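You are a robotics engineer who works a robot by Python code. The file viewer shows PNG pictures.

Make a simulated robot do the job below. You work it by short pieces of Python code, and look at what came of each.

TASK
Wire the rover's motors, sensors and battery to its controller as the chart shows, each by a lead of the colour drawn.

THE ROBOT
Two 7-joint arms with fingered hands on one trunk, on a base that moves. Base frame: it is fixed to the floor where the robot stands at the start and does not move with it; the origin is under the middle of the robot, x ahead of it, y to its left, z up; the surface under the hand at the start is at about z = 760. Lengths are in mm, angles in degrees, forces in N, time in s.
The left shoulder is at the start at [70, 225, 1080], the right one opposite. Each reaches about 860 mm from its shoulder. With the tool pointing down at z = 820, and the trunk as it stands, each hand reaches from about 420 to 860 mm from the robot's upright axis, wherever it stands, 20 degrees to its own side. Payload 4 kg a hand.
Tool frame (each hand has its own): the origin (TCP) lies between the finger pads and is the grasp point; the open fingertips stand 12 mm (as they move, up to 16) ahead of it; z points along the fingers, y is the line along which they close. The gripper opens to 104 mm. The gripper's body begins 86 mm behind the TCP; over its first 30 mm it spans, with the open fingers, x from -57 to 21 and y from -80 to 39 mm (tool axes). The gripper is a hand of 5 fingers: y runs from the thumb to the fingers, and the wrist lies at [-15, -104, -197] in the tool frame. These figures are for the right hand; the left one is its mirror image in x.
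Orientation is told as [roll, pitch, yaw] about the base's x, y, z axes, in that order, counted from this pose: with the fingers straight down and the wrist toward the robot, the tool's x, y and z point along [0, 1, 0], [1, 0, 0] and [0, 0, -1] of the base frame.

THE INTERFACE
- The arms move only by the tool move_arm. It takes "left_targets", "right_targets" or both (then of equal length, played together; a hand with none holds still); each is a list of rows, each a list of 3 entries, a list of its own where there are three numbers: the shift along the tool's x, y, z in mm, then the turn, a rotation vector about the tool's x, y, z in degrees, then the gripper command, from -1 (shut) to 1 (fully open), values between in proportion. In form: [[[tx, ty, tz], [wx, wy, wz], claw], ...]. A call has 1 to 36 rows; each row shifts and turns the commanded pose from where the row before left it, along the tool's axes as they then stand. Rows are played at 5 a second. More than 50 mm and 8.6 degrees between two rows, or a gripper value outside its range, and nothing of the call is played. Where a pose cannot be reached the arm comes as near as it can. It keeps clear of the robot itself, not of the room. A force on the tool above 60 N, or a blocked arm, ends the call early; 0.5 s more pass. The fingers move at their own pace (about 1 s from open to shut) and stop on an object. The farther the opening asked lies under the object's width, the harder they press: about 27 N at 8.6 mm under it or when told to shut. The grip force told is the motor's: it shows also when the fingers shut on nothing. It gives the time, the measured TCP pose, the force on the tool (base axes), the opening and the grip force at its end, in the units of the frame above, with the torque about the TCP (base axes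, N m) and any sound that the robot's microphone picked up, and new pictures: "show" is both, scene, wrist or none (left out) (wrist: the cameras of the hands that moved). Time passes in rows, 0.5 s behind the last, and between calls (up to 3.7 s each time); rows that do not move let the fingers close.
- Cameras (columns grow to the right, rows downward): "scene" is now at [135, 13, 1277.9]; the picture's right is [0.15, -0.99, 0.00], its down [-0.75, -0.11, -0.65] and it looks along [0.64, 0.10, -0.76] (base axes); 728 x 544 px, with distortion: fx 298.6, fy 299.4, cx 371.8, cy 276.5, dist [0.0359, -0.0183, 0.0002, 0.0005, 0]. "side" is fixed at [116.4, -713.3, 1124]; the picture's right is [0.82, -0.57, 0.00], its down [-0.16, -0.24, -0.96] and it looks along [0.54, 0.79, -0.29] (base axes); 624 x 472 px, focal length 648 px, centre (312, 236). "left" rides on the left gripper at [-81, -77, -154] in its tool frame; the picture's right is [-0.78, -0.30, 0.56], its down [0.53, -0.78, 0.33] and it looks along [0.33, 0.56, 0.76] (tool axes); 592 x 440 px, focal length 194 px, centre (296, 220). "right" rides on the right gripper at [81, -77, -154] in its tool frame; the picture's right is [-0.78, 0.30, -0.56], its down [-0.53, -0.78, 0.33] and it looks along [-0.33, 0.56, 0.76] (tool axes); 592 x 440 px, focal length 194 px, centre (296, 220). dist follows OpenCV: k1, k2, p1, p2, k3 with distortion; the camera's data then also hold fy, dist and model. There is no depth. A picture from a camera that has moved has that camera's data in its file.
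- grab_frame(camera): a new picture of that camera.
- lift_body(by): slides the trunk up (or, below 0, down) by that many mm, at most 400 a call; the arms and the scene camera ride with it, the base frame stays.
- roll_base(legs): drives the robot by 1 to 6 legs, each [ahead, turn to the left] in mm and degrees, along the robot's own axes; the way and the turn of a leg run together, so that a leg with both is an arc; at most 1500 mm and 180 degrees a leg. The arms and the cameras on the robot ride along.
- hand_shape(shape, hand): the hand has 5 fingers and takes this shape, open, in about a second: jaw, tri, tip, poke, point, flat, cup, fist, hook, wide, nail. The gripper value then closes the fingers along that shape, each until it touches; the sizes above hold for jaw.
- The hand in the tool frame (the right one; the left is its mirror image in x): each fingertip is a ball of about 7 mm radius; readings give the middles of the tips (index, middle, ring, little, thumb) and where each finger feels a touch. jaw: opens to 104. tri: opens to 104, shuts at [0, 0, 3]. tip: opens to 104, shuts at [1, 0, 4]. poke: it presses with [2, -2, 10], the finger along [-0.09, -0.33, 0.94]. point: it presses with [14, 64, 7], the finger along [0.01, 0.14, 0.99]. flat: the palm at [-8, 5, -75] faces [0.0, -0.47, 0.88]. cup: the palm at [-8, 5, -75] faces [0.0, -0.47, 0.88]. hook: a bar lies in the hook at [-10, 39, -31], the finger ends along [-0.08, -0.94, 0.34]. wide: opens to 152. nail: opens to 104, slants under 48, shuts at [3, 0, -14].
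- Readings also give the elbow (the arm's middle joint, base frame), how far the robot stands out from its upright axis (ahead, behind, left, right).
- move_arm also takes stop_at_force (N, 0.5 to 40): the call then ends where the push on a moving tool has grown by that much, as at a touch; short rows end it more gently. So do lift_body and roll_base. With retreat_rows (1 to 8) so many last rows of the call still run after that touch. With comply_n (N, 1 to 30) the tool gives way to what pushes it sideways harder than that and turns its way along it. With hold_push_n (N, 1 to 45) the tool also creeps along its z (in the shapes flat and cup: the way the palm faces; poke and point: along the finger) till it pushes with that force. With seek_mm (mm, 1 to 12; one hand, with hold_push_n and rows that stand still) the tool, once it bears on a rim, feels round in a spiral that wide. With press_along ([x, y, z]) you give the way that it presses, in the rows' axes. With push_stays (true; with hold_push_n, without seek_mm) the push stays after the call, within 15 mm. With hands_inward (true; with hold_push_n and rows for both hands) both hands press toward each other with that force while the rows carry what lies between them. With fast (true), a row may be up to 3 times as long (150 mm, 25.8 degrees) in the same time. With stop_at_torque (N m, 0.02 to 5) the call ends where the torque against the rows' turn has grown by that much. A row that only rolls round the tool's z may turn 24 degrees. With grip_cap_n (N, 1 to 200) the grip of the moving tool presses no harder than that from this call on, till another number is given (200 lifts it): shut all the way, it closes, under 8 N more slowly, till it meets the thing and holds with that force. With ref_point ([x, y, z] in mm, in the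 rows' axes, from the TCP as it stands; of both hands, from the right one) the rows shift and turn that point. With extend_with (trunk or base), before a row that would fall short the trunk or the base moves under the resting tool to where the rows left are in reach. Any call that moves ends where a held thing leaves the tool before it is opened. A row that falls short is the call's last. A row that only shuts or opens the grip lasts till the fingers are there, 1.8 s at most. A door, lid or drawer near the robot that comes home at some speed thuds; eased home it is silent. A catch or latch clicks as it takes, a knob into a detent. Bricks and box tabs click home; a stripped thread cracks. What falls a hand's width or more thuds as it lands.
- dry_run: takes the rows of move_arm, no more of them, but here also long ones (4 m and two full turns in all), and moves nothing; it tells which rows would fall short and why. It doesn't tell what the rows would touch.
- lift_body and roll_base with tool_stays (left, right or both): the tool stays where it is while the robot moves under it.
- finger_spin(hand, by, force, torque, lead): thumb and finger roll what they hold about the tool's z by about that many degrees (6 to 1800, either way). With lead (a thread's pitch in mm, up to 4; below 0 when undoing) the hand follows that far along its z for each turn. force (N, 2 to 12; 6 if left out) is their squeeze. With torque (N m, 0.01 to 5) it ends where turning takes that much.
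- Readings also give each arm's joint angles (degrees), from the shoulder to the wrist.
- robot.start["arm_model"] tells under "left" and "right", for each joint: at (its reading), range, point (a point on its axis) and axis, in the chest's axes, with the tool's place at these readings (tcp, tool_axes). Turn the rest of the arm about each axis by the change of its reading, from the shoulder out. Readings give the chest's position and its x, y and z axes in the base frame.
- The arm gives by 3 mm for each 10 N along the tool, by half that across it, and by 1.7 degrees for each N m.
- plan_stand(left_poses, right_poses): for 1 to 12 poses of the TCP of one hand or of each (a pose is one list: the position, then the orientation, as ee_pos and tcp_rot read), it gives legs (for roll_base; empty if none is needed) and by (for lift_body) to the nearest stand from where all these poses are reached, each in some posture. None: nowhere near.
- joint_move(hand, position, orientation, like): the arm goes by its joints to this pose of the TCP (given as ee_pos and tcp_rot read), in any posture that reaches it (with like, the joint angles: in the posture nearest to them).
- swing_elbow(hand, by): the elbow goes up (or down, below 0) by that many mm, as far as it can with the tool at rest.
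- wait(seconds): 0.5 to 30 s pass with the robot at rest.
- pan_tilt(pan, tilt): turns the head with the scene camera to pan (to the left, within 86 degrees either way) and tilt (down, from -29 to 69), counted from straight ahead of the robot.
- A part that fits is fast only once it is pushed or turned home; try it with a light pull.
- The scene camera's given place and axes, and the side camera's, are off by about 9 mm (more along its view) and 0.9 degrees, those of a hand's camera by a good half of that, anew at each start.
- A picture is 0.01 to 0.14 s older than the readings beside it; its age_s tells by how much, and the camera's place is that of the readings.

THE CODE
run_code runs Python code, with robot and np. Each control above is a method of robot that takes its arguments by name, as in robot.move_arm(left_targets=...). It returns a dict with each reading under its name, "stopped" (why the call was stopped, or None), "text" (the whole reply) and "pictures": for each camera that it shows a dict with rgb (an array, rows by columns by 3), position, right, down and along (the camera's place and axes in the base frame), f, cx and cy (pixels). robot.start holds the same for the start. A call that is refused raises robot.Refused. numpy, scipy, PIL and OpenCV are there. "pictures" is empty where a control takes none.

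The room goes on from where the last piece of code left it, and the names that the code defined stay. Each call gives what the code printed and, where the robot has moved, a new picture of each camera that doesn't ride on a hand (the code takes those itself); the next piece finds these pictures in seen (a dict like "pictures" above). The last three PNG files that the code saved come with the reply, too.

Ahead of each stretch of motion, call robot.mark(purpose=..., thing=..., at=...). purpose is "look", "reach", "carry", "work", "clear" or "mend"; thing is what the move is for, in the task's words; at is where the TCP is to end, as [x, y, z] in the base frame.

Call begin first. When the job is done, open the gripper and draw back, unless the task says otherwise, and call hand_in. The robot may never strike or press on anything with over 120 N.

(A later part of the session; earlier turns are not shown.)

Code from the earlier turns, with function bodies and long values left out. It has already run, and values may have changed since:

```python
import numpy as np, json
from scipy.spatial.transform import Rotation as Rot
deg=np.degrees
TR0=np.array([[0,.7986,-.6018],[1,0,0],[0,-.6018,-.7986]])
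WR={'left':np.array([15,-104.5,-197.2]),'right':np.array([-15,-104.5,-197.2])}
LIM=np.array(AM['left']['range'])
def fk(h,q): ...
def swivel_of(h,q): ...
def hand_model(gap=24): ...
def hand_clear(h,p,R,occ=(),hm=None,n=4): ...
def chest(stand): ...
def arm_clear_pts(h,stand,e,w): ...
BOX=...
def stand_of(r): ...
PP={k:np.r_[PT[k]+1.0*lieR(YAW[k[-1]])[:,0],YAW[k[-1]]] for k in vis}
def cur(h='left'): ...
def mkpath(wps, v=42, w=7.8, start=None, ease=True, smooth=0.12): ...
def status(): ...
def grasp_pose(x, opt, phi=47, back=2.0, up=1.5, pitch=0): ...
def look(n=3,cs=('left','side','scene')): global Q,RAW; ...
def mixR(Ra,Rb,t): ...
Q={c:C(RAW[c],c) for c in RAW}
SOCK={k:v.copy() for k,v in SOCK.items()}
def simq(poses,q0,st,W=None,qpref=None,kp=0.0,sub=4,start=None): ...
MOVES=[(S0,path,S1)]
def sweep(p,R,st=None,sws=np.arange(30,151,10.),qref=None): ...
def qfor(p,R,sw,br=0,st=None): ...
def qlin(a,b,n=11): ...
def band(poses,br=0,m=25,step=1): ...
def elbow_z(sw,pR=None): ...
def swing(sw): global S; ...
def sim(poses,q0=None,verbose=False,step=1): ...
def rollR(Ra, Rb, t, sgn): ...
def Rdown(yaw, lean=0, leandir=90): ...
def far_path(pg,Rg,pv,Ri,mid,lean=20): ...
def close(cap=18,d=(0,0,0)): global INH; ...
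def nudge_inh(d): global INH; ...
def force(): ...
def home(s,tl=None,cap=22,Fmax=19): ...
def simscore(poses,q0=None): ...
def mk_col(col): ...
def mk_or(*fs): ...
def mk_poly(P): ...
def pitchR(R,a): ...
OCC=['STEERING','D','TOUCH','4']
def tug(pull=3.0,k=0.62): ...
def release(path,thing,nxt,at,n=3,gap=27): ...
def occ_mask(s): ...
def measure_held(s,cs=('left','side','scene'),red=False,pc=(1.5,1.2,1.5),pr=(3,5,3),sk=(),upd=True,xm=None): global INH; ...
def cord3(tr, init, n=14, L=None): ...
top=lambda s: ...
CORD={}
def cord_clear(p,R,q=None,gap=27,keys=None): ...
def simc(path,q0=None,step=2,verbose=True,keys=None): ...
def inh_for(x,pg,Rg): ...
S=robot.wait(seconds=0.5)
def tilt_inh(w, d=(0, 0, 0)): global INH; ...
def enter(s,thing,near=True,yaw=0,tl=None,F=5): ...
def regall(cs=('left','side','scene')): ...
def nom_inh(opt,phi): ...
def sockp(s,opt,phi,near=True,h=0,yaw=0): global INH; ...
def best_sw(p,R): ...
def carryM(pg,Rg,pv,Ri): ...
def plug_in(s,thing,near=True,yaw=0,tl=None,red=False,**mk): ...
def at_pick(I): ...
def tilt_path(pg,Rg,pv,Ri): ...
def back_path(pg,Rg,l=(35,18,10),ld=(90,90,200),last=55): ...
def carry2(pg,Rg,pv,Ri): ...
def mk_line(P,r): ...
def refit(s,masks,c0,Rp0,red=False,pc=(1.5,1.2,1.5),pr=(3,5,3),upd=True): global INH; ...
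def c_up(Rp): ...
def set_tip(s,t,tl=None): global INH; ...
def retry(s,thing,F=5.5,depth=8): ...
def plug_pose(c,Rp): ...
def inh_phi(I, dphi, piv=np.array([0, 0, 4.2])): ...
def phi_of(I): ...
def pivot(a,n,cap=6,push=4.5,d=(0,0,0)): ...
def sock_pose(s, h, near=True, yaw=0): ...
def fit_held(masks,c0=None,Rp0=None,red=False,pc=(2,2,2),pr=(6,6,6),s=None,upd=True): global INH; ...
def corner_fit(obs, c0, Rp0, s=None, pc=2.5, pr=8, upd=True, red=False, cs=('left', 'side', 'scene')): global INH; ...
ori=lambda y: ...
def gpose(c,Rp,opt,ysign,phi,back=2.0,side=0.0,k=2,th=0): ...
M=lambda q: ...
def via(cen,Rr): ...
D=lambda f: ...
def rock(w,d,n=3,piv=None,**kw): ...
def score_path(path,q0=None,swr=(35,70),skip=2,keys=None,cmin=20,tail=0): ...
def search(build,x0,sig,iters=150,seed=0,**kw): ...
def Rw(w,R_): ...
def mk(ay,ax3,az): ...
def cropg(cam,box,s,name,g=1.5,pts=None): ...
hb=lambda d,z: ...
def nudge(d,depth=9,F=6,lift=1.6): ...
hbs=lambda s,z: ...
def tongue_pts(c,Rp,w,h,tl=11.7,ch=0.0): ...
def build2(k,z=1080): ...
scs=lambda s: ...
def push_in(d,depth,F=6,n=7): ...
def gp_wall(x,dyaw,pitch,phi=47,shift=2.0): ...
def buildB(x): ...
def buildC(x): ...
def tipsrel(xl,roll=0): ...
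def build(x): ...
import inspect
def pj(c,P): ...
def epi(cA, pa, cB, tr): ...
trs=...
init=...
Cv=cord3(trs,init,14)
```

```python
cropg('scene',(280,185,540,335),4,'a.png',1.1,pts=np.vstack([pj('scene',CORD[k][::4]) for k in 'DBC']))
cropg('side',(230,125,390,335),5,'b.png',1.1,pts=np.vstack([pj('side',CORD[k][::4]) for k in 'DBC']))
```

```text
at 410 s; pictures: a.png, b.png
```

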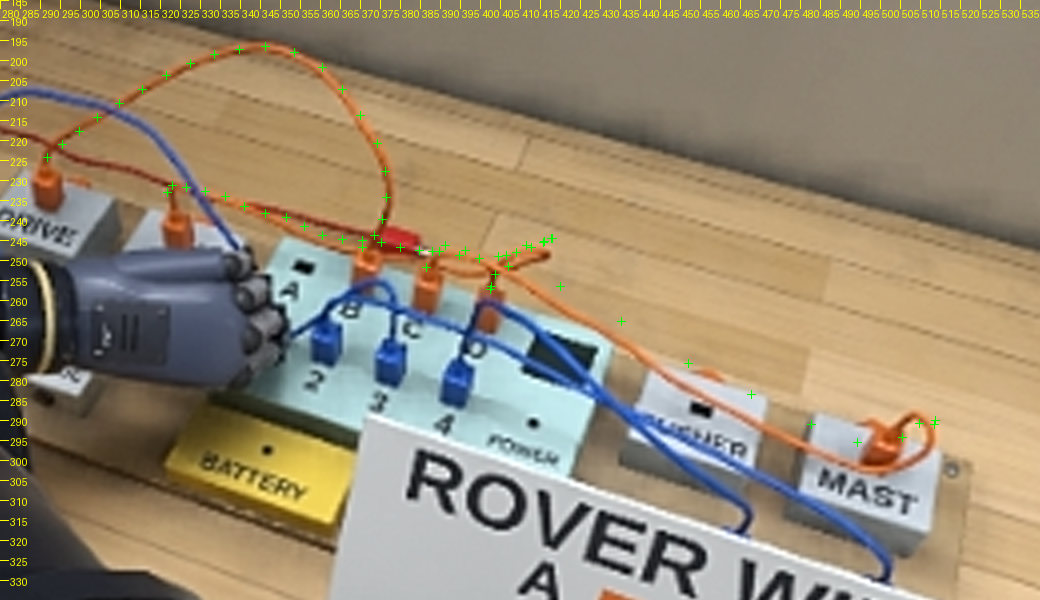

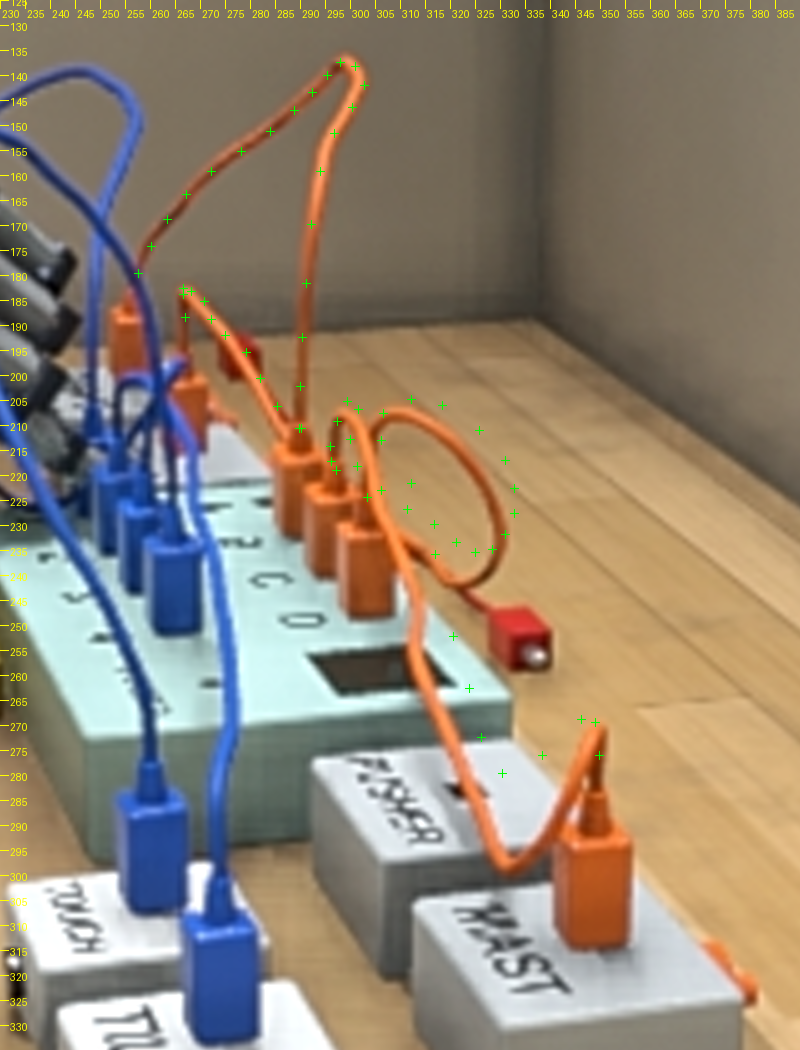

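```python
trs=[(Q['scene'],[(387.2,250.5),(392,248.5),(398,249.5),(405,252.5),(415,258.5),(430,267),(442.5,276),(455,283),(467.5,290),(480,296.5),(492,301.5),(501,302),(510,298),(513.5,292.5),(510,288.5),(505,290),(502,293)]),
(Q['side'],[(297,217),(297.5,209),(299,206.5),(302,209),(304.5,218),(306,228),(311,238),(313.5,246),(313,255),(317,267),(322,280),(327,292),(331.5,298.5),(337,295),(343,284),(347.5,274),(349.7,270.5),(349.5,277),(349,283)]),
(Q['left'],[(259,197),(264,185),(270,165),(275,143),(278.5,122),(276,112),(268,107),(260,109),(259,115),(266,118)])]
Cv=cord3(trs,[tuple(x) for x in CORD['C'][::4]]+[tuple(SOCK['MAST']+[0,0,37])],18); CORD['C']=Cv; print(Cv[::6].round().tolist())
trs=[(Q['scene'],[(323,236),(323,231),(330,233),(340,237),(350,241.5),(360,246),(367,248),(380,250.5),(392,253),(402,253),(412,250.5),(417,248.5),(410,249.5),(403.5,252),(402.5,256)]),
(Q['side'],[(266.5,195),(266.5,183),(270,185),(276,193),(282,204),(286.5,212),(311,234),(316,238),(322,241.5),(328,238),(330.5,230),(327,219),(319,210.5),(311,207),(306,210),(305,217)]),
(Q['left'],[(291,364),(277,366),(268,359),(265.5,345),(267,325),(272,306)])]
Cv=cord3(trs,[tuple(x) for x in CORD['D'][::8]]+[tuple(CORD['D'][-1])],18); CORD['D']=Cv; print(Cv[::6].round().tolist())
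for s in ['A','PUSHER']:
  for opt in (1,2):
    for near in (True,False):
      for yaw in (0,-90):
        for phi in (30,40,50):
            try:
                p,R=sockp(s,opt,phi,near,0,yaw)
            except Exception as e: print(e); continue
            b=best_sw(p,R)
            if b in('out','none'): continue
            print(s,opt,'near' if near else 'far',yaw,phi,'z',R[:,2].round(2),b,hand_clear('left',p,R,OCC,hand_model(20),2),cord_clear(p,R,None,20)[:4])
```

```text
, 869.0], [592.0, 249.0, 881.0], [608.0, 241.0, 874.0], [620.0, 242.0, 856.0], [625.0, 252.0, 839.0], [625.0, 266.0, 824.0], [622.0, 284.0, 814.0], [617.0, 304.0, 815.0], [611.0, 324.0, 819.0], [605.0, 343.0, 823.0], [598.0, 363.0, 828.0], [592.0, 381.0, 835.0], [588.0, 399.0, 845.0], [583.0, 416.0, 856.0], [579.0, 435.0, 865.0], [577.0, 456.0, 869.0], [576.0, 473.0, 865.0]]
A 1 near 0 30 z [-0.   -0.5  -0.87] (30, 130) [(9.2, 'tips', 'ctl'), (14.6, 'curled', 'plugSTEERING')] [(-16, '1', 'palm'), (-5, 'D', 'curled'), (11, 'B', 'palm'), (45, '3', 'fingers')]
A 1 near 0 40 z [-0.   -0.64 -0.77] (30, 130) [(5.8, 'curled', 'plugSTEERING'), (9.1, 'tips', 'ctl')] [(-17, '1', 'palm'), (-1, 'D', 'curled'), (11, 'B', 'palm'), (47, '3', 'fingers')]
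A 1 near 0 50 z [-0.   -0.77 -0.64] (30, 120) [(-1.6, 'curled', 'plugSTEERING'), (9.1, 'tips', 'ctl')] [(-4, '1', 'wrist'), (-1, 'D', 'fingers'), (14, 'B', 'palm'), (40, '3', 'flange')]
A 1 near -90 30 z [-0.5  -0.   -0.87] (40, 130) [(5.4, 'fingers', 'plugB'), (6.1, 'tips', 'plugB')] [(-7, 'D', 'tips'), (12, 'B', 'palm'), (49, 'C', 'curled'), (50, '3', 'fingers')]
A 1 far 0 30 z [ 0.    0.5  -0.87] (100, 130) [(-4.4, 'curled', 'plugB'), (9.2, 'tips', 'ctl')] [(-14, 'B', 'palm'), (3, '3', 'palm'), (4, 'D', 'fingers'), (10, 'C', 'palm')]
A 1 far 0 40 z [ 0.    0.64 -0.77] (110, 130) [(-4.2, 'curled', 'plugB'), (2.1, 'curled', 'plugC')] [(-12, 'B', 'palm'), (-8, 'C', 'palm'), (4, '3', 'palm'), (4, 'D', 'fingers')]
A 1 far 0 50 z [ 0.    0.77 -0.64] (120, 130) [(-8.1, 'curled', 'plugB'), (-4.2, 'curled', 'plugC')] [(-12, 'C', 'palm'), (-7, 'B', 'curled'), (-5, 'D', 'palm'), (3, '3', 'palm')]
A 1 far -90 30 z [ 0.5   0.   -0.87] (30, 110) [(-4.5, 'curled', 'plug1'), (8.7, 'fingers', 'plugB')] [(-13, '1', 'palm'), (-1, 'D', 'fingers'), (16, '4', 'wrist'), (17, '3', 'curled')]
A 1 far -90 40 z [ 0.64  0.   -0.77] (30, 120) [(-7.0, 'curled', 'plug1'), (8.9, 'fingers', 'plugB')] [(-13, '1', 'palm'), (0, 'D', 'tips'), (9, '3', 'curled'), (18, 'B', 'fingers')]
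A 1 far -90 50 z [ 0.77  0.   -0.64] (30, 120) [(-9.6, 'curled', 'plug1'), (6.9, 'curled', 'ctl')] [(-5, '1', 'palm'), (0, 'D', 'tips'), (2, '3', 'curled'), (11, '2', 'fingers')]
A 2 near 0 30 z [-0.    0.5  -0.87] (30, 110) [(9.2, 'tips', 'ctl'), (13.0, 'fingers', 'plugB')] [(-14, 'B', 'palm'), (-6, '4', 'cam'), (7, 'D', 'fingers'), (13, '3', 'fingers')]
A 2 near 0 40 z [-0.    0.64 -0.77] (30, 120) [(8.6, 'fingers', 'plugB'), (9.1, 'tips', 'ctl')] [(-13, 'B', 'palm'), (-2, '4', 'wrist'), (2, '2', 'cam'), (3, '3', 'fingers')]
A 2 near 0 50 z [-0.    0.77 -0.64] (30, 120) [(4.7, 'fingers', 'plugB'), (9.1, 'tips', 'ctl')] [(-34, '4', 'wrist'), (-16, 'B', 'palm'), (-11, '2', 'cam'), (0, '3', 'fingers')]
A 2 near -90 30 z [ 0.5   0.   -0.87] (30, 130) [(5.5, 'fingers', 'plugB'), (6.2, 'tips', 'plugB')] [(-14, '1', 'fingers'), (0, 'D', 'tips'), (11, '3', 'fingers'), (11, 'B', 'curled')]
A 2 near -90 40 z [ 0.64  0.   -0.77] (30, 130) [(5.9, 'fingers', 'plugB'), (6.4, 'tips', 'plugB')] [(-7, '1', 'fingers'), (0, 'D', 'tips'), (3, '3', 'fingers'), (8, '2', 'fingers')]
A 2 near -90 50 z [ 0.77  0.   -0.64] (30, 130) [(6.3, 'fingers', 'plugB'), (6.8, 'tips', 'plugB')] [(-4, '3', 'fingers'), (0, 'D', 'tips'), (2, '1', 'fingers'), (3, '2', 'fingers')]
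A 2 far 0 30 z [ 0.   -0.5  -0.87] (70, 120) [(9.2, 'tips', 'ctl'), (18.8, 'fingers', 'ctl')] [(-20, 'B', 'palm'), (3, 'D', 'curled'), (4, '1', 'palm'), (36, '3', 'curled')]
A 2 far 0 40 z [ 0.   -0.64 -0.77] (70, 130) [(9.1, 'tips', 'ctl'), (17.4, 'fingers', 'ctl')] [(-19, 'B', 'palm'), (-2, 'D', 'curled'), (3, '1', 'palm'), (43, '3', 'curled')]
A 2 far 0 50 z [ 0.   -0.77 -0.64] (90, 130) [(9.1, 'tips', 'ctl'), (15.7, 'fingers', 'ctl')] [(-16, 'B', 'palm'), (-8, 'D', 'curled'), (2, '1', 'palm'), (45, '3', 'tips')]
A 2 far -90 30 z [-0.5  -0.   -0.87] (100, 120) [(8.7, 'fingers', 'plugB'), (9.2, 'tips', 'ctl')] [(-18, 'B', 'palm'), (-7, 'D', 'tips'), (31, '1', 'curled'), (51, '3', 'tips')]
A 2 far -90 40 z [-0.64 -0.   -0.77] (110, 130) [(9.1, 'fingers', 'plugB'), (9.1, 'tips', 'ctl')] [(-7, 'D', 'tips'), (-1, 'B', 'palm'), (42, '1', 'curled'), (51, '3', 'tips')]
A 2 far -90 50 z [-0.77 -0.   -0.64] (120, 130) [(9.1, 'tips', 'ctl'), (9.8, 'fingers', 'plugB')] [(-6, 'D', 'tips'), (18, 'B', 'palm'), (52, '3', 'tips'), (53, '1', 'curled')]
PUSHER 1 near 0 30 z [-0.   -0.5  -0.87] (30, 120) [(9.3, 'tips', 'PUSHER_m'), (19.9, 'fingers', 'PUSHER_m')] [(-35, '4', 'flange'), (-9, 'C', 'curled'), (12, 'D', 'palm'), (24, '2', 'flange')]
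PUSHER 1 near 0 40 z [-0.   -0.64 -0.77] (30, 120) [(9.2, 'tips', 'PUSHER_m'), (14.2, 'curled', 'ctl')] [(-30, '4', 'flange'), (-7, 'C', 'curled'), (5, 'D', 'palm'), (8, '2', 'palm')]
PUSHER 1 near 0 50 z [-0.   -0.77 -0.64] (30, 120) [(2.8, 'curled', 'ctl'), (9.2, 'tips', 'PUSHER_m')] [(-24, '4', 'flange'), (-14, 'C', 'palm'), (-8, '2', 'flange'), (9, 'D', 'palm')]
PUSHER 1 near -90 30 z [-0.5  -0.   -0.87] (30, 130) [(9.3, 'tips', 'PUSHER_m'), (19.9, 'fingers', 'PUSHER_m')] [(4, 'C', 'tips'), (61, 'D', 'flange'), (67, '2', 'fingers'), (76, '4', 'cam')]
PUSHER 1 near -90 40 z [-0.64 -0.   -0.77] (30, 130) [(9.2, 'tips', 'PUSHER_m'), (18.8, 'fingers', 'PUSHER_m')] [(5, 'C', 'tips'), (63, 'D', 'flange'), (69, '2', 'tips'), (87, '4', 'tips')]
PUSHER 1 far 0 30 z [ 0.    0.5  -0.87] (110, 130) [(9.3, 'tips', 'PUSHER_m'), (19.9, 'fingers', 'PUSHER_m')] [(1, 'C', 'fingers'), (29, '2', 'curled'), (52, '4', 'curled'), (113, 'D', 'tips')]
PUSHER 1 far -90 30 z [ 0.5   0.   -0.87] (100, 130) [(9.3, 'tips', 'PUSHER_m'), (19.9, 'fingers', 'PUSHER_m')] [(-8, 'C', 'fingers'), (-6, '2', 'curled'), (-1, '4', 'palm'), (87, 'D', 'fingers')]
PUSHER 1 far -90 40 z [ 0.64  0.   -0.77] (110, 130) [(9.2, 'tips', 'PUSHER_m'), (18.8, 'fingers', 'PUSHER_m')] [(-16, '4', 'palm'), (-7, 'C', 'fingers'), (-4, '2', 'curled'), (92, 'D', 'fingers')]
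PUSHER 1 far -90 50 z [ 0.77  0.   -0.64] (120, 130) [(9.2, 'tips', 'PUSHER_m'), (17.4, 'fingers', 'PUSHER_m')] [(-15, '4', 'palm'), (-7, '2', 'curled'), (-6, 'C', 'tips'), (95, 'D', 'fingers')]
PUSHER 2 near 0 30 z [-0.    0.5  -0.87] (60, 130) [(9.3, 'tips', 'PUSHER_m'), (18.9, 'fingers', 'PUSHER_m')] [(-3, 'C', 'tips'), (35, '2', 'fingers'), (45, '4', 'flange'), (93, 'D', 'curled')]
PUSHER 2 near 0 40 z [-0.    0.64 -0.77] (90, 130) [(9.2, 'tips', 'PUSHER_m'), (17.5, 'fingers', 'PUSHER_m')] [(-3, 'C', 'tips'), (36, '2', 'fingers'), (48, '4', 'flange'), (104, 'D', 'curled')]
PUSHER 2 near 0 50 z [-0.    0.77 -0.64] (110, 130) [(9.2, 'tips', 'PUSHER_m'), (15.8, 'fingers', 'PUSHER_m')] [(-4, 'C', 'fingers'), (31, '2', 'flange'), (51, '4', 'flange'), (113, 'D', 'tips')]
PUSHER 2 near -90 30 z [ 0.5   0.   -0.87] (30, 120) [(9.3, 'tips', 'PUSHER_m'), (18.9, 'fingers', 'PUSHER_m')] [(-24, '4', 'flange'), (-7, 'C', 'tips'), (8, '2', 'fingers'), (82, 'D', 'flange')]
PUSHER 2 near -90 40 z [ 0.64  0.   -0.77] (40, 120) [(9.2, 'tips', 'PUSHER_m'), (17.5, 'fingers', 'PUSHER_m')] [(-33, '4', 'flange'), (-6, 'C', 'fingers'), (-5, '2', 'fingers'), (90, 'D', 'flange')]
PUSHER 2 near -90 50 z [ 0.77  0.   -0.64] (60, 120) [(9.2, 'tips', 'PUSHER_m'), (9.3, 'cam', 'chart')] [(-15, '2', 'fingers'), (-8, 'C', 'fingers'), (-3, '4', 'flange'), (99, 'D', 'flange')]
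PUSHER 2 far 0 30 z [ 0.   -0.5  -0.87] (40, 130) [(9.3, 'tips', 'PUSHER_m'), (18.9, 'fingers', 'PUSHER_m')] [(3, 'C', 'fingers'), (20, '2', 'fingers'), (44, 'D', 'fingers'), (59, 'B', 'cam')]
PUSHER 2 far 0 40 z [ 0.   -0.64 -0.77] (30, 130) [(9.2, 'tips', 'PUSHER_m'), (17.5, 'fingers', 'PUSHER_m')] [(3, 'C', 'fingers'), (16, '2', 'fingers'), (26, 'D', 'palm'), (50, 'B', 'cam')]
PUSHER 2 far 0 50 z [ 0.   -0.77 -0.64] (30, 130) [(9.2, 'tips', 'PUSHER_m'), (15.8, 'fingers', 'PUSHER_m')] [(4, 'C', 'fingers'), (5, 'D', 'palm'), (13, '2', 'palm'), (49, '4', 'palm')]
PUSHER 2 far -90 30 z [-0.5  -0.   -0.87] (110, 130) [(9.3, 'tips', 'PUSHER_m'), (18.9, 'fingers', 'PUSHER_m')] [(5, 'C', 'tips'), (46, '2', 'curled'), (71, 'D', 'curled'), (88, '4', 'tips')]
at 410 s; pictures: none, as the robot has not moved
```

```python
print(LIM)
x=PP['O1L']
for phi in (34,38,42):
    pg,Rg=grasp_pose(x,1,phi,2,2); print(phi,pg,Rg.round(2),hand_clear('left',pg,Rg,OCC,hand_model(28)))
    sweep(pg,Rg,sws=np.arange(30,100,10.))
p,R=cur(); print(p,R)
pA,RA=sockp('A',1,38,True,0,0); print(pA,RA); sweep(pA,RA,sws=np.arange(30,100,10.))
```

```text
[[ -66.  170.]
 [ -23.  147.]
 [-147.  147.]
 [   2.  144.]
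 [-164.  164.]
 [-115.  115.]
 [-172.  172.]]
34 [257.51 777.66 770.85] [[-0.    1.   -0.  ]
 [ 0.56  0.    0.83]
 [ 0.83  0.   -0.56]] [(7.5, 'fingers', 'table'), (9.1, 'cam', 'table'), (27.1, 'curled', 'table'), (37.2, 'palm', 'table')]
  sw 30 room 90 body -40 [-36. -11.  78.  95.  58. -17. -95.] [-122.   17.   85.]
  sw 40 room 90 body -25 [-43.  -9.  70.  95.  45. -11. -75.] [-135.   11.  105.]
  sw 50 room 90 body -4 [-50.  -6.  62.  95.   8.  -7. -31.] [-172.    7.  149.]
  sw 60 room 90 body 11 [-56.  -2.  55.  95. -37.  -9.  21.] [ 143.    9. -159.]
  sw 70 room 90 body 22 [-61.   2.  48.  95. -55. -15.  47.] [ 125.   15. -133.]
  sw 80 room 90 body 34 [-66.   7.  41.  95. -61. -22.  59.] [ 119.   22. -121.]
  sw 90 room 90 body 48 [-71.  13.  35.  95. -62. -28.  68.] [ 118.   28. -112.]
38 [257.51 777.8  771.03] [[-0.    1.   -0.  ]
 [ 0.62  0.    0.79]
 [ 0.79  0.   -0.62]] [(8.3, 'fingers', 'table'), (20.3, 'cam', 'table'), (28.9, 'curled', 'table'), (42.4, 'palm', 'table')]
  sw 30 room 100 body -35 [-36. -10.  80.  96.  57. -22. -91.] [-123.   22.   89.]
  sw 40 room 100 body -20 [-43.  -8.  72.  96.  50. -16. -77.] [-130.   16.  103.]
  sw 50 room 100 body -1 [-50.  -6.  64.  96.  33. -11. -52.] [-147.   11.  128.]
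  sw 60 room 100 body 12 [-56.  -2.  57.  96.  -5.  -9.  -8.] [175.   9. 172.]
  sw 70 room 100 body 23 [-62.   2.  50.  96. -38. -12.  33.] [ 142.   12. -147.]
  sw 80 room 100 body 34 [-67.   7.  43.  96. -52. -17.  54.] [ 128.   17. -126.]
  sw 90 room 100 body 48 [-72.  13.  37.  96. -58. -24.  67.] [ 122.   24. -113.]
42 [257.51 777.94 771.21] [[-0.    1.   -0.  ]
 [ 0.67  0.    0.74]
 [ 0.74  0.   -0.67]] [(9.0, 'fingers', 'table'), (30.5, 'curled', 'table'), (32.4, 'cam', 'table'), (47.5, 'palm', 'table')]
  sw 30 room 110 body -29 [-36.  -9.  81.  96.  57. -27. -88.] [-123.   27.   92.]
  sw 40 room 110 body -14 [-43.  -7.  74.  96.  54. -21. -78.] [-126.   21.  102.]
  sw 50 room 110 body 2 [-50.  -5.  66.  96.  45. -15. -61.] [-135.   15.  119.]
  sw 60 room 110 body 14 [-57.  -1.  59.  96.  24. -11. -33.] [-156.   11.  147.]
  sw 70 room 110 body 24 [-62.   3.  52.  96. -13. -10.  11.] [ 167.   10. -169.]
  sw 80 room 110 body 35 [-68.   7.  45.  96. -40. -13.  45.] [ 140.   13. -135.]
  sw 90 room 110 body 48 [-73.  13.  39.  96. -52. -19.  64.] [ 128.   19. -116.]
[523.56 395.97 832.9 ] [[ 0.63  0.02  0.78]
 [ 0.13 -0.99 -0.08]
 [ 0.77  0.15 -0.62]]
[588.95 397.63 830.5 ] [[ 0.    1.   -0.  ]
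 [ 0.79 -0.   -0.62]
 [-0.62  0.   -0.79]]
  sw 30 room 151 body 86 [-23.  29.  39.  97.  74. -57.   2.] [-106.   57. -178.]
  sw 40 room 167 body 98 [-28.  35.  35.  97.  79. -49.   4.] [-101.   49. -176.]
  sw 50 room 167 body 110 [-33.  41.  31.  97.  84. -42.   6.] [ -96.   42. -174.]
  sw 60 room 167 body 121 [-38.  47.  27.  97.  90. -34.   7.] [ -90.   34. -173.]
  sw 70 room 166 body 131 [-43.  54.  24.  97.  97. -26.   6.] [ -83.   26. -174.]
  sw 80 room 154 body 139 [-49.  61.  22.  97. 107. -19.   2.] [ -73.   19. -178.]
  sw 90 room 147 body 146 [-55.  67.  20.  97. 126. -12. -12.] [-54.  12. 168.]
at 410 s; pictures: none, as the robot has not moved
```

```python
p0,R0=cur(); pg,Rg=grasp_pose(PP['O1L'],1,39,2,2); ph=pg+[0,0,55]
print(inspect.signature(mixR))
def build(x):
    return mkpath([(p0+[-14,0,10],R0),(p0+[-45,4,36],R0),(np.array(x[0:3]),Rw(x[3:6],mixR(R0,Rg,0.35))),(np.array(x[6:9]),Rw(x[9:12],mixR(R0,Rg,0.75))),(ph,Rg)],start=(p0,R0))
x0=[410,480,890,0,0,0,310,660,870,0,0,0]
print(score_path(build(x0),swr=(54,68),skip=4))
qs=simc(build(x0))
```

```text
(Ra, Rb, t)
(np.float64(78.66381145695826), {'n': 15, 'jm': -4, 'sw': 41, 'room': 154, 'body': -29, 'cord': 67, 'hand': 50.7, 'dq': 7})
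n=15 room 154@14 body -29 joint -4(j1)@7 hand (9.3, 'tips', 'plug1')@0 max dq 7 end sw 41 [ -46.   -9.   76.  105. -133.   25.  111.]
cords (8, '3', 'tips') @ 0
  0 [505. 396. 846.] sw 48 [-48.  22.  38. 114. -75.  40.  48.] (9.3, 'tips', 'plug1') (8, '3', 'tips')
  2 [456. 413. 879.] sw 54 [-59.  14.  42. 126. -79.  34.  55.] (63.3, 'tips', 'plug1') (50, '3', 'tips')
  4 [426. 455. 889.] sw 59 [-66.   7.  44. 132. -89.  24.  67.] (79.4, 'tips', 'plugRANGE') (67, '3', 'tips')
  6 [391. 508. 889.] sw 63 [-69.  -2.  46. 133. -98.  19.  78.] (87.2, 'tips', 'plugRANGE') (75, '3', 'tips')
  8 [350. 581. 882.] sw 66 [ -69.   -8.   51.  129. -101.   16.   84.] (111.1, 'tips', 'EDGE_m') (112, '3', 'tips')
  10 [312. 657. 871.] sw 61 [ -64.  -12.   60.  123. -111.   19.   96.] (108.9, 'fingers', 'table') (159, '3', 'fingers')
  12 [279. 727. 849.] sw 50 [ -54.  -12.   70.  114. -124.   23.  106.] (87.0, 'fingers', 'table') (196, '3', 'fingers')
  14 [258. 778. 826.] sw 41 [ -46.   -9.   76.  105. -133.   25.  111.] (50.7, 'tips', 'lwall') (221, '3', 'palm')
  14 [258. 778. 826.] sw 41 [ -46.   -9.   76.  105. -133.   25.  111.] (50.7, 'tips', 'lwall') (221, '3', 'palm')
at 410 s; pictures: none, as the robot has not moved
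```

```python
st=stand_of(S); cc_,Rc_=chest(st)
def fkw(q):
    o=fk('left',np.array(q,float)); return o
q0=np.array(S['left_joint angles']); o=fk('left',q0); print([np.round(a,2) for a in o[:2]])
def pose_q(q):
    o=fk('left',np.array(q,float)); return cc_+Rc_@o[0],Rc_@o[1]
print(pose_q(q0)[0],p0)
q1=qfor(ph,Rg,60); print(q1)
for t in np.linspace(0,1,9):
    q=q0+(q1-q0)*t; p,R=pose_q(q); print(round(t,2),q.round(),p.round(),R[:,2].round(2),hand_clear('left',p,R,OCC,None,1),cord_clear(p,R,q)[0])
```

```text
[array([ 336.16,  459.07, -404.29]), array([[ 0.49,  0.49,  0.72],
       [ 0.41, -0.86,  0.3 ],
       [ 0.77,  0.15, -0.62]])]
[524.84 396.99 833.21] [523.56 395.97 832.9 ]
[-59.49  -4.26  62.52 105.16  22.69 -15.82 -32.09]
0.0 [-45.  24.  36. 110. -76.  41.  48.] [525. 397. 833.] [ 0.78 -0.08 -0.62] [(0.0, 'tips', 'plug1')] (-4, '3', 'tips')
0.12 [-46.  20.  39. 109. -63.  34.  38.] [536. 436. 856.] [ 0.85  0.03 -0.52] [(17.8, 'fingers', 'plug1')] (5, '1', 'curled')
0.25 [-48.  17.  43. 108. -51.  26.  28.] [536. 491. 871.] [ 0.87  0.19 -0.45] [(34.4, 'fingers', 'plugRANGE')] (22, 'D', 'tips')
0.38 [-50.  13.  46. 108. -39.  19.  18.] [522. 554. 879.] [ 0.82  0.38 -0.42] [(39.8, 'fingers', 'plugEDGE')] (-8, '1', 'fingers')
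0.5 [-52.  10.  49. 107. -26.  12.   8.] [493. 618. 877.] [ 0.71  0.56 -0.42] [(44.2, 'fingers', 'plugEDGE')] (8, '1', 'fingers')
0.62 [-54.   6.  53. 107. -14.   5.  -2.] [447. 677. 869.] [ 0.56  0.7  -0.46] [(62.3, 'cam', 'table')] (68, '1', 'fingers')
0.75 [-56.   3.  56. 106.  -2.  -2. -12.] [390. 726. 856.] [ 0.37  0.78 -0.51] [(63.5, 'cam', 'table')] (115, '3', 'fingers')
0.88 [-58.  -1.  59. 106.  10.  -9. -22.] [325. 760. 841.] [ 0.17  0.8  -0.57] [(65.9, 'tips', 'lwall')] (168, '3', 'palm')
1.0 [-59.  -4.  63. 105.  23. -16. -32.] [257. 778. 826.] [-0.    0.78 -0.63] [(50.7, 'tips', 'lwall')] (221, '3', 'palm')
at 410 s; pictures: none, as the robot has not moved
```

```python
def score2(path,qe,wq=0.15,q0=None,**kw):
    c,d=score_path(path,q0=q0,**kw); qs=simq(path,S['left_joint angles'] if q0 is None else q0,stand_of(S),sub=2)
    e=abs(qs[-1][4]-qe[4]); d['q']=qs[-1].round().tolist()
    return c+max(0,e-45)*wq*2,d
def search2(build,x0,sig,qe,iters=150,seed=0,**kw):
    rng=np.random.default_rng(seed); x=np.array(x0,float); sig=np.array(sig,float); best=score2(build(x),qe,**kw)
    for it in range(iters):
        y=x+sig*rng.normal(size=len(x))*(rng.random(len(x))<0.4)*(1-0.6*it/iters)
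        try: s_=score2(build(y),qe,**kw)
        except Exception as ex_: continue
        if s_[0]<=best[0]: x,best=y,s_
    print(best,x.round()); return x
qa=np.array([-52,14,44,121,-55,20,32.]); qb=np.array([-57,3,54,114,-5,-3,-8.])
for q in (qa,qb): 
    p,R=pose_q(q); print(p.round(),R[:,2].round(2),deg(swivel_of('left',q)),cord_clear(p,R,q)[0])
def build(x):
    return mkpath([(p0+[-14,0,10],R0),(p0+[-42,6,36],R0),pose_q(x[:7]),pose_q(x[7:14]),(ph,Rg)],start=(p0,R0))
import time; t0=time.time()
xs=search2(build,np.r_[qa,qb],[4,4,4,4,10,5,10]*2,q1,iters=160,swr=(55,68),skip=4,cmin=30); print(time.time()-t0)
qs=simc(build(xs),step=1)
```

```text
[528. 464. 932.] [ 0.9   0.22 -0.38] 46.26459923677566 (14, '1', 'tips')
[422. 680. 887.] [ 0.47  0.73 -0.49] 52.61036482211754 (89, '1', 'fingers')
(np.float64(77.9572597313458), {'n': 19, 'jm': -11, 'sw': 88, 'room': 154, 'body': 29, 'cord': 31, 'hand': 50.7, 'dq': 20, 'q': [-77.0, 8.0, 45.0, 105.0, -38.0, -20.0, 47.0]}) [-57.  14.  43. 125. -51.  20.  25. -57.   7.  57. 108. -30.  -5.   2.]
111.99978518486023
n=19 room 154@0 body -40 joint 11(j1)@11 hand (8.2, 'tips', 'plug1')@0 max dq 18 end sw 29 [ -36.  -11.   86.  105. -129.   33.   98.]
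cords (7, '3', 'tips') @ 0
  0 [506. 396. 845.] sw 48 [-48.  22.  38. 114. -75.  40.  48.] (8.2, 'tips', 'plug1') (7, '3', 'tips')
  1 [482. 403. 871.] sw 51 [-54.  19.  42. 119. -74.  41.  49.] (40.5, 'tips', 'plug1') (35, '3', 'tips')
  2 [488. 411. 898.] sw 48 [-54.  15.  44. 123. -73.  38.  48.] (53.9, 'tips', 'plug1') (35, '1', 'tips')
  3 [500. 422. 924.] sw 45 [-52.  12.  47. 125. -73.  35.  47.] (74.3, 'tips', 'plug1') (36, '1', 'tips')
  4 [510. 435. 943.] sw 40 [-50.   9.  48. 126. -73.  32.  44.] (93.2, 'tips', 'plug1') (37, '1', 'tips')
  5 [511. 451. 946.] sw 37 [-48.   5.  49. 126. -73.  29.  41.] (101.6, 'tips', 'plug1') (36, '1', 'tips')
  6 [508. 480. 944.] sw 39 [-50.   5.  50. 126. -77.  24.  45.] (98.3, 'tips', 'plugRANGE') (35, '1', 'tips')
  7 [501. 518. 941.] sw 41 [-51.   5.  51. 125. -79.  20.  48.] (95.3, 'tips', 'plugRANGE') (42, '1', 'tips')
  8 [491. 562. 936.] sw 44 [-52.   5.  54. 122. -80.  18.  50.] (88.9, 'tips', 'plugEDGE') (31, '1', 'tips')
  9 [478. 609. 929.] sw 45 [-53.   5.  57. 119. -80.  16.  51.] (88.0, 'tips', 'plugEDGE') (26, '1', 'tips')
  10 [464. 655. 922.] sw 47 [-53.   5.  59. 115. -81.  13.  52.] (91.4, 'fingers', 'plugEDGE') (57, '1', 'fingers')
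  11 [447. 695. 914.] sw 50 [-55.   6.  59. 111. -84.   9.  56.] (94.4, 'cam', 'table') (84, '1', 'fingers')
  12 [430. 726. 905.] sw 48 [ -53.    5.   61.  109. -102.    7.   71.] (85.4, 'cam', 'table') (105, '1', 'fingers')
  13 [411. 744. 896.] sw 36 [ -44.   -0.   68.  108. -114.   14.   76.] (76.7, 'tips', 'lwall') (119, '3', 'palm')
  14 [387. 755. 885.] sw 29 [ -39.   -3.   74.  108. -121.   21.   83.] (66.8, 'tips', 'lwall') (134, '3', 'palm')
  15 [355. 766. 870.] sw 27 [ -37.   -5.   78.  108. -125.   26.   88.] (58.5, 'tips', 'lwall') (154, '3', 'palm')
  16 [317. 773. 853.] sw 27 [ -36.   -8.   82.  107. -127.   29.   92.] (52.6, 'tips', 'lwall') (179, '3', 'palm')
  17 [276. 777. 835.] sw 28 [ -36.  -10.   84.  106. -128.   31.   96.] (50.3, 'tips', 'lwall') (208, '3', 'palm')
  18 [258. 778. 826.] sw 29 [ -36.  -11.   86.  105. -129.   33.   98.] (50.7, 'tips', 'lwall') (221, '3', 'palm')
  18 [258. 778. 826.] sw 29 [ -36.  -11.   86.  105. -129.   33.   98.] (50.7, 'tips', 'lwall') (221, '3', 'palm')
at 410 s; pictures: none, as the robot has not moved
```

```python
for i,(Sa,poses,Sb) in enumerate(MOVES):
    qa_=np.array(Sa['left_joint angles']); qb_=np.array(Sb['left_joint angles'])
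    if len(poses)<5: continue
    qs=simq(poses,qa_,stand_of(Sa),sub=2); m=np.abs(qs[:,5]).min()
    if m<16 or qa_[5]*qb_[5]<0:
        print(i,len(poses),'min|q6|',round(m),'from',qa_.round(),'real',qb_.round(),'sim',qs[-1].round(),'sw',round(deg(swivel_of('left',qa_))),round(deg(swivel_of('left',qb_))),round(deg(swivel_of('left',qs[-1]))))
```

```text
7 28 min|q6| 1 from [ 55.  11. -92.  45.  -4. -22. 148.] real [ 65.  55. -98.  88. -42.  60.  17.] sim [ 65.  55. -99.  88. -42.  60.  17.] sw 88 98 98
12 21 min|q6| 10 from [ 64.  53. -99.  86. -44.  59.  18.] real [ 53.  78. -86. 105.  30.  10.  58.] sim [ 54.  78. -88. 104.  31.  10.  57.] sw 99 97 98
13 14 min|q6| 4 from [ 53.  78. -86. 105.  30.  10.  58.] real [  70.   43. -106.   86.   34.  -88.   73.] sim [  71.   42. -107.   85.   36.  -88.   73.] sw 97 102 103
103 26 min|q6| 16 from [ -52.   16.   34.  125.   97.  -25. -120.] real [ -7.  39.  40.  66.   4. -42. 102.] sim [-12.  44.  34.  66.   6. -42. 112.] sw 47 24 35
127 5 min|q6| 12 from [ 55.  34. -78.  58.  15. -22. 119.] real [ 53.  26. -77.  40.  14. -12. 117.] sim [ 54.  26. -78.  41.  14. -12. 118.] sw 81 80 81
130 10 min|q6| 15 from [ 52.  25. -76.  38.  14. -11. 117.] real [ 66.  67. -81.  95.  27. -36. 101.] sim [ 67.  66. -81.  94.  27. -36. 101.] sw 79 86 86
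144 30 min|q6| 0 from [-20.   7.  61.  95. -28. -70. 127.] real [-51.  30.  41. 121. -85.  37.  66.] sim [-53.  31.  41. 121. -84.  35.  66.] sw 9 53 55
at 410 s; pictures: none, as the robot has not moved
```

```python
def bR(ax,a):
    c,s=np.cos(a),np.sin(a); M=np.zeros(a.shape+(3,3)); i,j={0:(1,2),1:(2,0),2:(0,1)}[ax]
    M[...,ax,ax]=1; M[...,i,i]=c; M[...,j,j]=c; M[...,i,j]=-s; M[...,j,i]=s; return M
def bjac(q):
    qq=np.radians(q); R1=bR(1,-qq[:,0]);R2=R1@bR(0,qq[:,1]);R3=R2@bR(2,qq[:,2]);R4=R3@bR(1,-qq[:,3]);R5=R4@bR(2,qq[:,4]);R6=R5@bR(1,-qq[:,5]);R=R6@bR(2,qq[:,6])@TR0
    sh=np.broadcast_to(np.array([69.8,225,0]),(len(q),3)); e=sh+R3@np.array([20,0,-330.]); w=e+R4@np.array([-20,0,-310.]); p=w-R@WR['left']
    ax=np.stack([np.broadcast_to(np.array([0,-1,0.]),(len(q),3)),R1[:,:,0],R2[:,:,2],-R3[:,:,1],R4[:,:,2],-R5[:,:,1],R6[:,:,2]],1); pt=np.stack([sh,sh,sh,e,w,w,w],1)
    J=np.concatenate([np.cross(ax,p[:,None]-pt)/1000,ax],2).transpose(0,2,1); return J,p,R,e,w
def bsim(paths,q0,st=None,sub=4):
    st=st or stand_of(S); c,Rc=chest(st); N=len(paths); n=max(map(len,paths))
    P=np.array([[x[0] for x in pa]+[pa[-1][0]]*(n-len(pa)) for pa in paths]); Rr=np.array([[x[1] for x in pa]+[pa[-1][1]]*(n-len(pa)) for pa in paths])
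    P=(P-c)@Rc; Rr=Rc.T@Rr; q=np.tile(np.array(q0,float),(N,1)); _,pp,Rp_,_,_=bjac(q); out=[];E=[];Wv=[]
    for i in range(n):
        w_=Rot.from_matrix(Rr[:,i]@Rp_.transpose(0,2,1)).as_rotvec()
        for j in range(sub):
            t=(j+1)/sub; pt=pp+(P[:,i]-pp)*t; Rt=Rot.from_rotvec(w_*t).as_matrix()@Rp_
            for it in range(3):
                J,pc,Rq,e_,wr=bjac(q); D=Rt@Rq.transpose(0,2,1); er=0.5*np.stack([D[:,2,1]-D[:,1,2],D[:,0,2]-D[:,2,0],D[:,1,0]-D[:,0,1]],1)
                e=np.c_[(pt-pc)/1000,er]; q=q+np.degrees((J.transpose(0,2,1)@np.linalg.solve(J@J.transpose(0,2,1)+1e-5*np.eye(6),e[...,None]))[...,0])
        out.append(q.copy()); E.append(e_); Wv.append(wr); pp,Rp_=P[:,i],Rr[:,i]
    return np.stack(out,1),np.stack(E,1),np.stack(Wv,1)
def bsw(q): return np.array([deg(swivel_of('left',x)) for x in q])
def cem(build,x0,sig,qe=None,swr=(40,70),skip=2,tail=0,cmin=25,hmin=25,N=80,gens=8,seed=0,q0=None,keys=None,extra=None,bodymin=10,st=None):
    rng=np.random.default_rng(seed); mu=np.array(x0,float); sg=np.array(sig,float); q0=np.array(S['left_joint angles'] if q0 is None else q0,float); st=st or stand_of(S); best=(1e9,None,None)
    for g in range(gens):
        X=mu+sg*rng.normal(size=(N,len(mu))); X[0]=mu
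        if best[1] is not None: X[1]=best[1]
        paths=[build(x) for x in X]; ok=[i for i,p in enumerate(paths) if p is not None and len(p)<=60]; X=X[ok]; paths=[paths[i] for i in ok]
        qs,E,Wv=bsim(paths,q0,st); jm=np.minimum(qs-LIM[:,0],LIM[:,1]-qs).min((1,2)); sw=bsw(qs[:,-1]); dq=np.abs(np.diff(np.concatenate([np.tile(q0,(len(X),1,1)),qs],1),axis=1)).max((1,2))
        cost=np.array([len(p) for p in paths])+np.maximum(0,6-jm)*2+np.maximum(0,np.maximum(swr[0]-sw,sw-swr[1]))*0.7+np.maximum(0,dq-14)*0.5
        if qe is not None: cost=cost+np.maximum(0,np.abs(qs[:,-1,4]-qe[4])-50)*0.4
        info={}
        for i in np.argsort(cost)[:max(16,N//4)]:
            pa=paths[i]; room=body=cc=hc=1e9
            for k in range(0,len(pa),1):
                if k%2==0:
                    d,b=arm_clear_pts('left',st,E[i,k][None],Wv[i,k]); room=min(room,d[0]); body=min(body,b[0])
                if skip<=k<len(pa)-tail:
                    cc=min(cc,cord_clear(*pa[k],qs[i,k],keys=keys)[0][0])
                    if k%2==0: hc=min(hc,hand_clear('left',*pa[k],OCC,None,1)[0][0])
            c_=cost[i]+max(0,35-room)*0.5+max(0,bodymin-body)*0.3+max(0,cmin-cc)*0.5+max(0,hmin-hc)*0.5+(extra(pa,qs[i]) if extra else 0)
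            info[i]=(c_,dict(n=len(pa),jm=round(jm[i]),sw=round(sw[i]),room=round(room),body=round(body),cord=cc,hand=hc,dq=round(dq[i]),q=qs[i,-1].round().tolist()))
        el=sorted(info,key=lambda i:info[i][0])[:8]
        if info[el[0]][0]<best[0]: best=(info[el[0]][0],X[el[0]].copy(),info[el[0]][1])
        mu=X[el].mean(0); sg=0.6*sg+0.4*X[el].std(0)
    print(round(best[0],1),best[2],best[1].round()); return best[1]
def build(x):
    return mkpath([(p0+[-14,0,10],R0),(p0+[-42,6,36],R0),(np.array(x[0:3]),Rw(x[3:6],mixR(R0,Rg,0.35))),(np.array(x[6:9]),Rw(x[9:12],mixR(R0,Rg,0.75))),(ph,Rg)],start=(p0,R0))
t0=time.time()
xs=cem(build,[450,480,900,0,-15,0,350,680,880,10,-10,0],[30,30,20,12,12,12]*2,q1,swr=(54,68),skip=3,cmin=30,N=150,gens=8); print(time.time()-t0)
qs=simc(build(xs),step=1)
```

```text
59.2 {'n': 24, 'jm': 3, 'sw': 66, 'room': 62, 'body': -70, 'cord': 49, 'hand': 19.5, 'dq': 17, 'q': [-63.0, -2.0, 59.0, 105.0, 9.0, -14.0, -14.0]} [415. 559. 895.   8. -35. -13. 417. 735. 900.  36. -17.  36.]
130.81636023521423
n=24 room 17@17 body -70 joint 3(j1)@23 hand (9.7, 'tips', 'plug1')@0 max dq 17 end sw 66 [-63.  -2.  59. 105.   9. -14. -14.]
cords (9, '3', 'tips') @ 0
  0 [505. 396. 847.] sw 48 [-48.  22.  38. 114. -75.  41.  49.] (9.7, 'tips', 'plug1') (9, '3', 'tips')
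  1 [478. 404. 871.] sw 51 [-54.  18.  42. 120. -73.  42.  47.] (43.6, 'tips', 'plug1') (35, '3', 'tips')
  2 [458. 427. 880.] sw 47 [-54.   8.  47. 119. -67.  45.  33.] (64.8, 'tips', 'plug1') (47, '3', 'tips')
  3 [440. 461. 886.] sw 45 [-52.   1.  52. 116. -59.  51.  21.] (61.2, 'tips', 'plugRANGE') (49, '3', 'tips')
  4 [426. 501. 891.] sw 43 [-49.  -3.  58. 110. -52.  58.  11.] (54.8, 'cam', 'table') (55, '3', 'tips')
  5 [417. 537. 893.] sw 40 [-46.  -4.  63. 102. -46.  64.   3.] (35.4, 'cam', 'table') (64, '3', 'tips')
  6 [415. 564. 895.] sw 36 [-42.  -5.  67.  98. -43.  66.  -3.] (19.8, 'cam', 'table') (65, '1', 'tips')
  7 [415. 585. 896.] sw 34 [-40.  -7.  69.  99. -43.  61.  -3.] (19.9, 'cam', 'table') (63, '1', 'tips')
  8 [415. 604. 897.] sw 30 [-38. -10.  70. 101. -43.  54.  -4.] (19.9, 'cam', 'table') (66, '1', 'tips')
  9 [415. 623. 897.] sw 26 [-36. -12.  72. 102. -44.  48.  -4.] (19.9, 'cam', 'table') (72, '1', 'tips')
  10 [416. 640. 898.] sw 21 [-33. -13.  73. 104. -45.  41.  -5.] (19.8, 'cam', 'table') (81, '1', 'fingers')
  11 [416. 656. 899.] sw 16 [-30. -15.  74. 106. -46.  34.  -6.] (19.8, 'cam', 'table') (86, '1', 'fingers')
  12 [416. 671. 899.] sw 9 [-26. -16.  75. 107. -47.  27.  -8.] (19.7, 'cam', 'table') (85, '1', 'fingers')
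  13 [416. 686. 899.] sw 1 [-21. -16.  77. 107. -49.  20. -11.] (19.6, 'cam', 'table') (80, '1', 'fingers')
  14 [416. 699. 900.] sw -8 [-15. -16.  79. 108. -50.  14. -14.] (19.5, 'cam', 'table') (75, '1', 'palm')
  15 [417. 711. 900.] sw -18 [ -8. -16.  83. 107. -52.  10. -19.] (19.5, 'cam', 'table') (73, '1', 'palm')
  16 [417. 723. 900.] sw -30 [  2. -15.  89. 106. -54.   8. -24.] (19.5, 'cam', 'table') (74, '1', 'palm')
  17 [417. 734. 900.] sw -44 [ 13. -12.  96. 104. -56.   8. -32.] (19.5, 'cam', 'table') (76, '1', 'palm')
  18 [410. 744. 897.] sw -23 [ -2. -11.  83. 107. -51.  -9. -24.] (35.3, 'cam', 'table') (85, '3', 'cam')
  19 [389. 753. 887.] sw 0 [-19.  -8.  73. 110. -35. -20. -22.] (49.0, 'cam', 'table') (110, '3', 'palm')
  20 [356. 761. 872.] sw 18 [-33.  -7.  69. 111. -21. -24. -21.] (58.7, 'cam', 'table') (134, '3', 'palm')
  21 [317. 769. 854.] sw 37 [-45.  -6.  66. 110.  -8. -23. -18.] (58.6, 'tips', 'lwall') (166, '3', 'palm')
  22 [276. 775. 835.] sw 57 [-58.  -4.  61. 107.   4. -18. -16.] (53.0, 'tips', 'lwall') (204, '3', 'palm')
  23 [258. 778. 826.] sw 66 [-63.  -2.  59. 105.   9. -14. -14.] (50.7, 'tips', 'lwall') (221, '3', 'palm')
  23 [258. 778. 826.] sw 66 [-63.  -2.  59. 105.   9. -14. -14.] (50.7, 'tips', 'lwall') (221, '3', 'palm')
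at 410 s; pictures: none, as the robot has not moved
```

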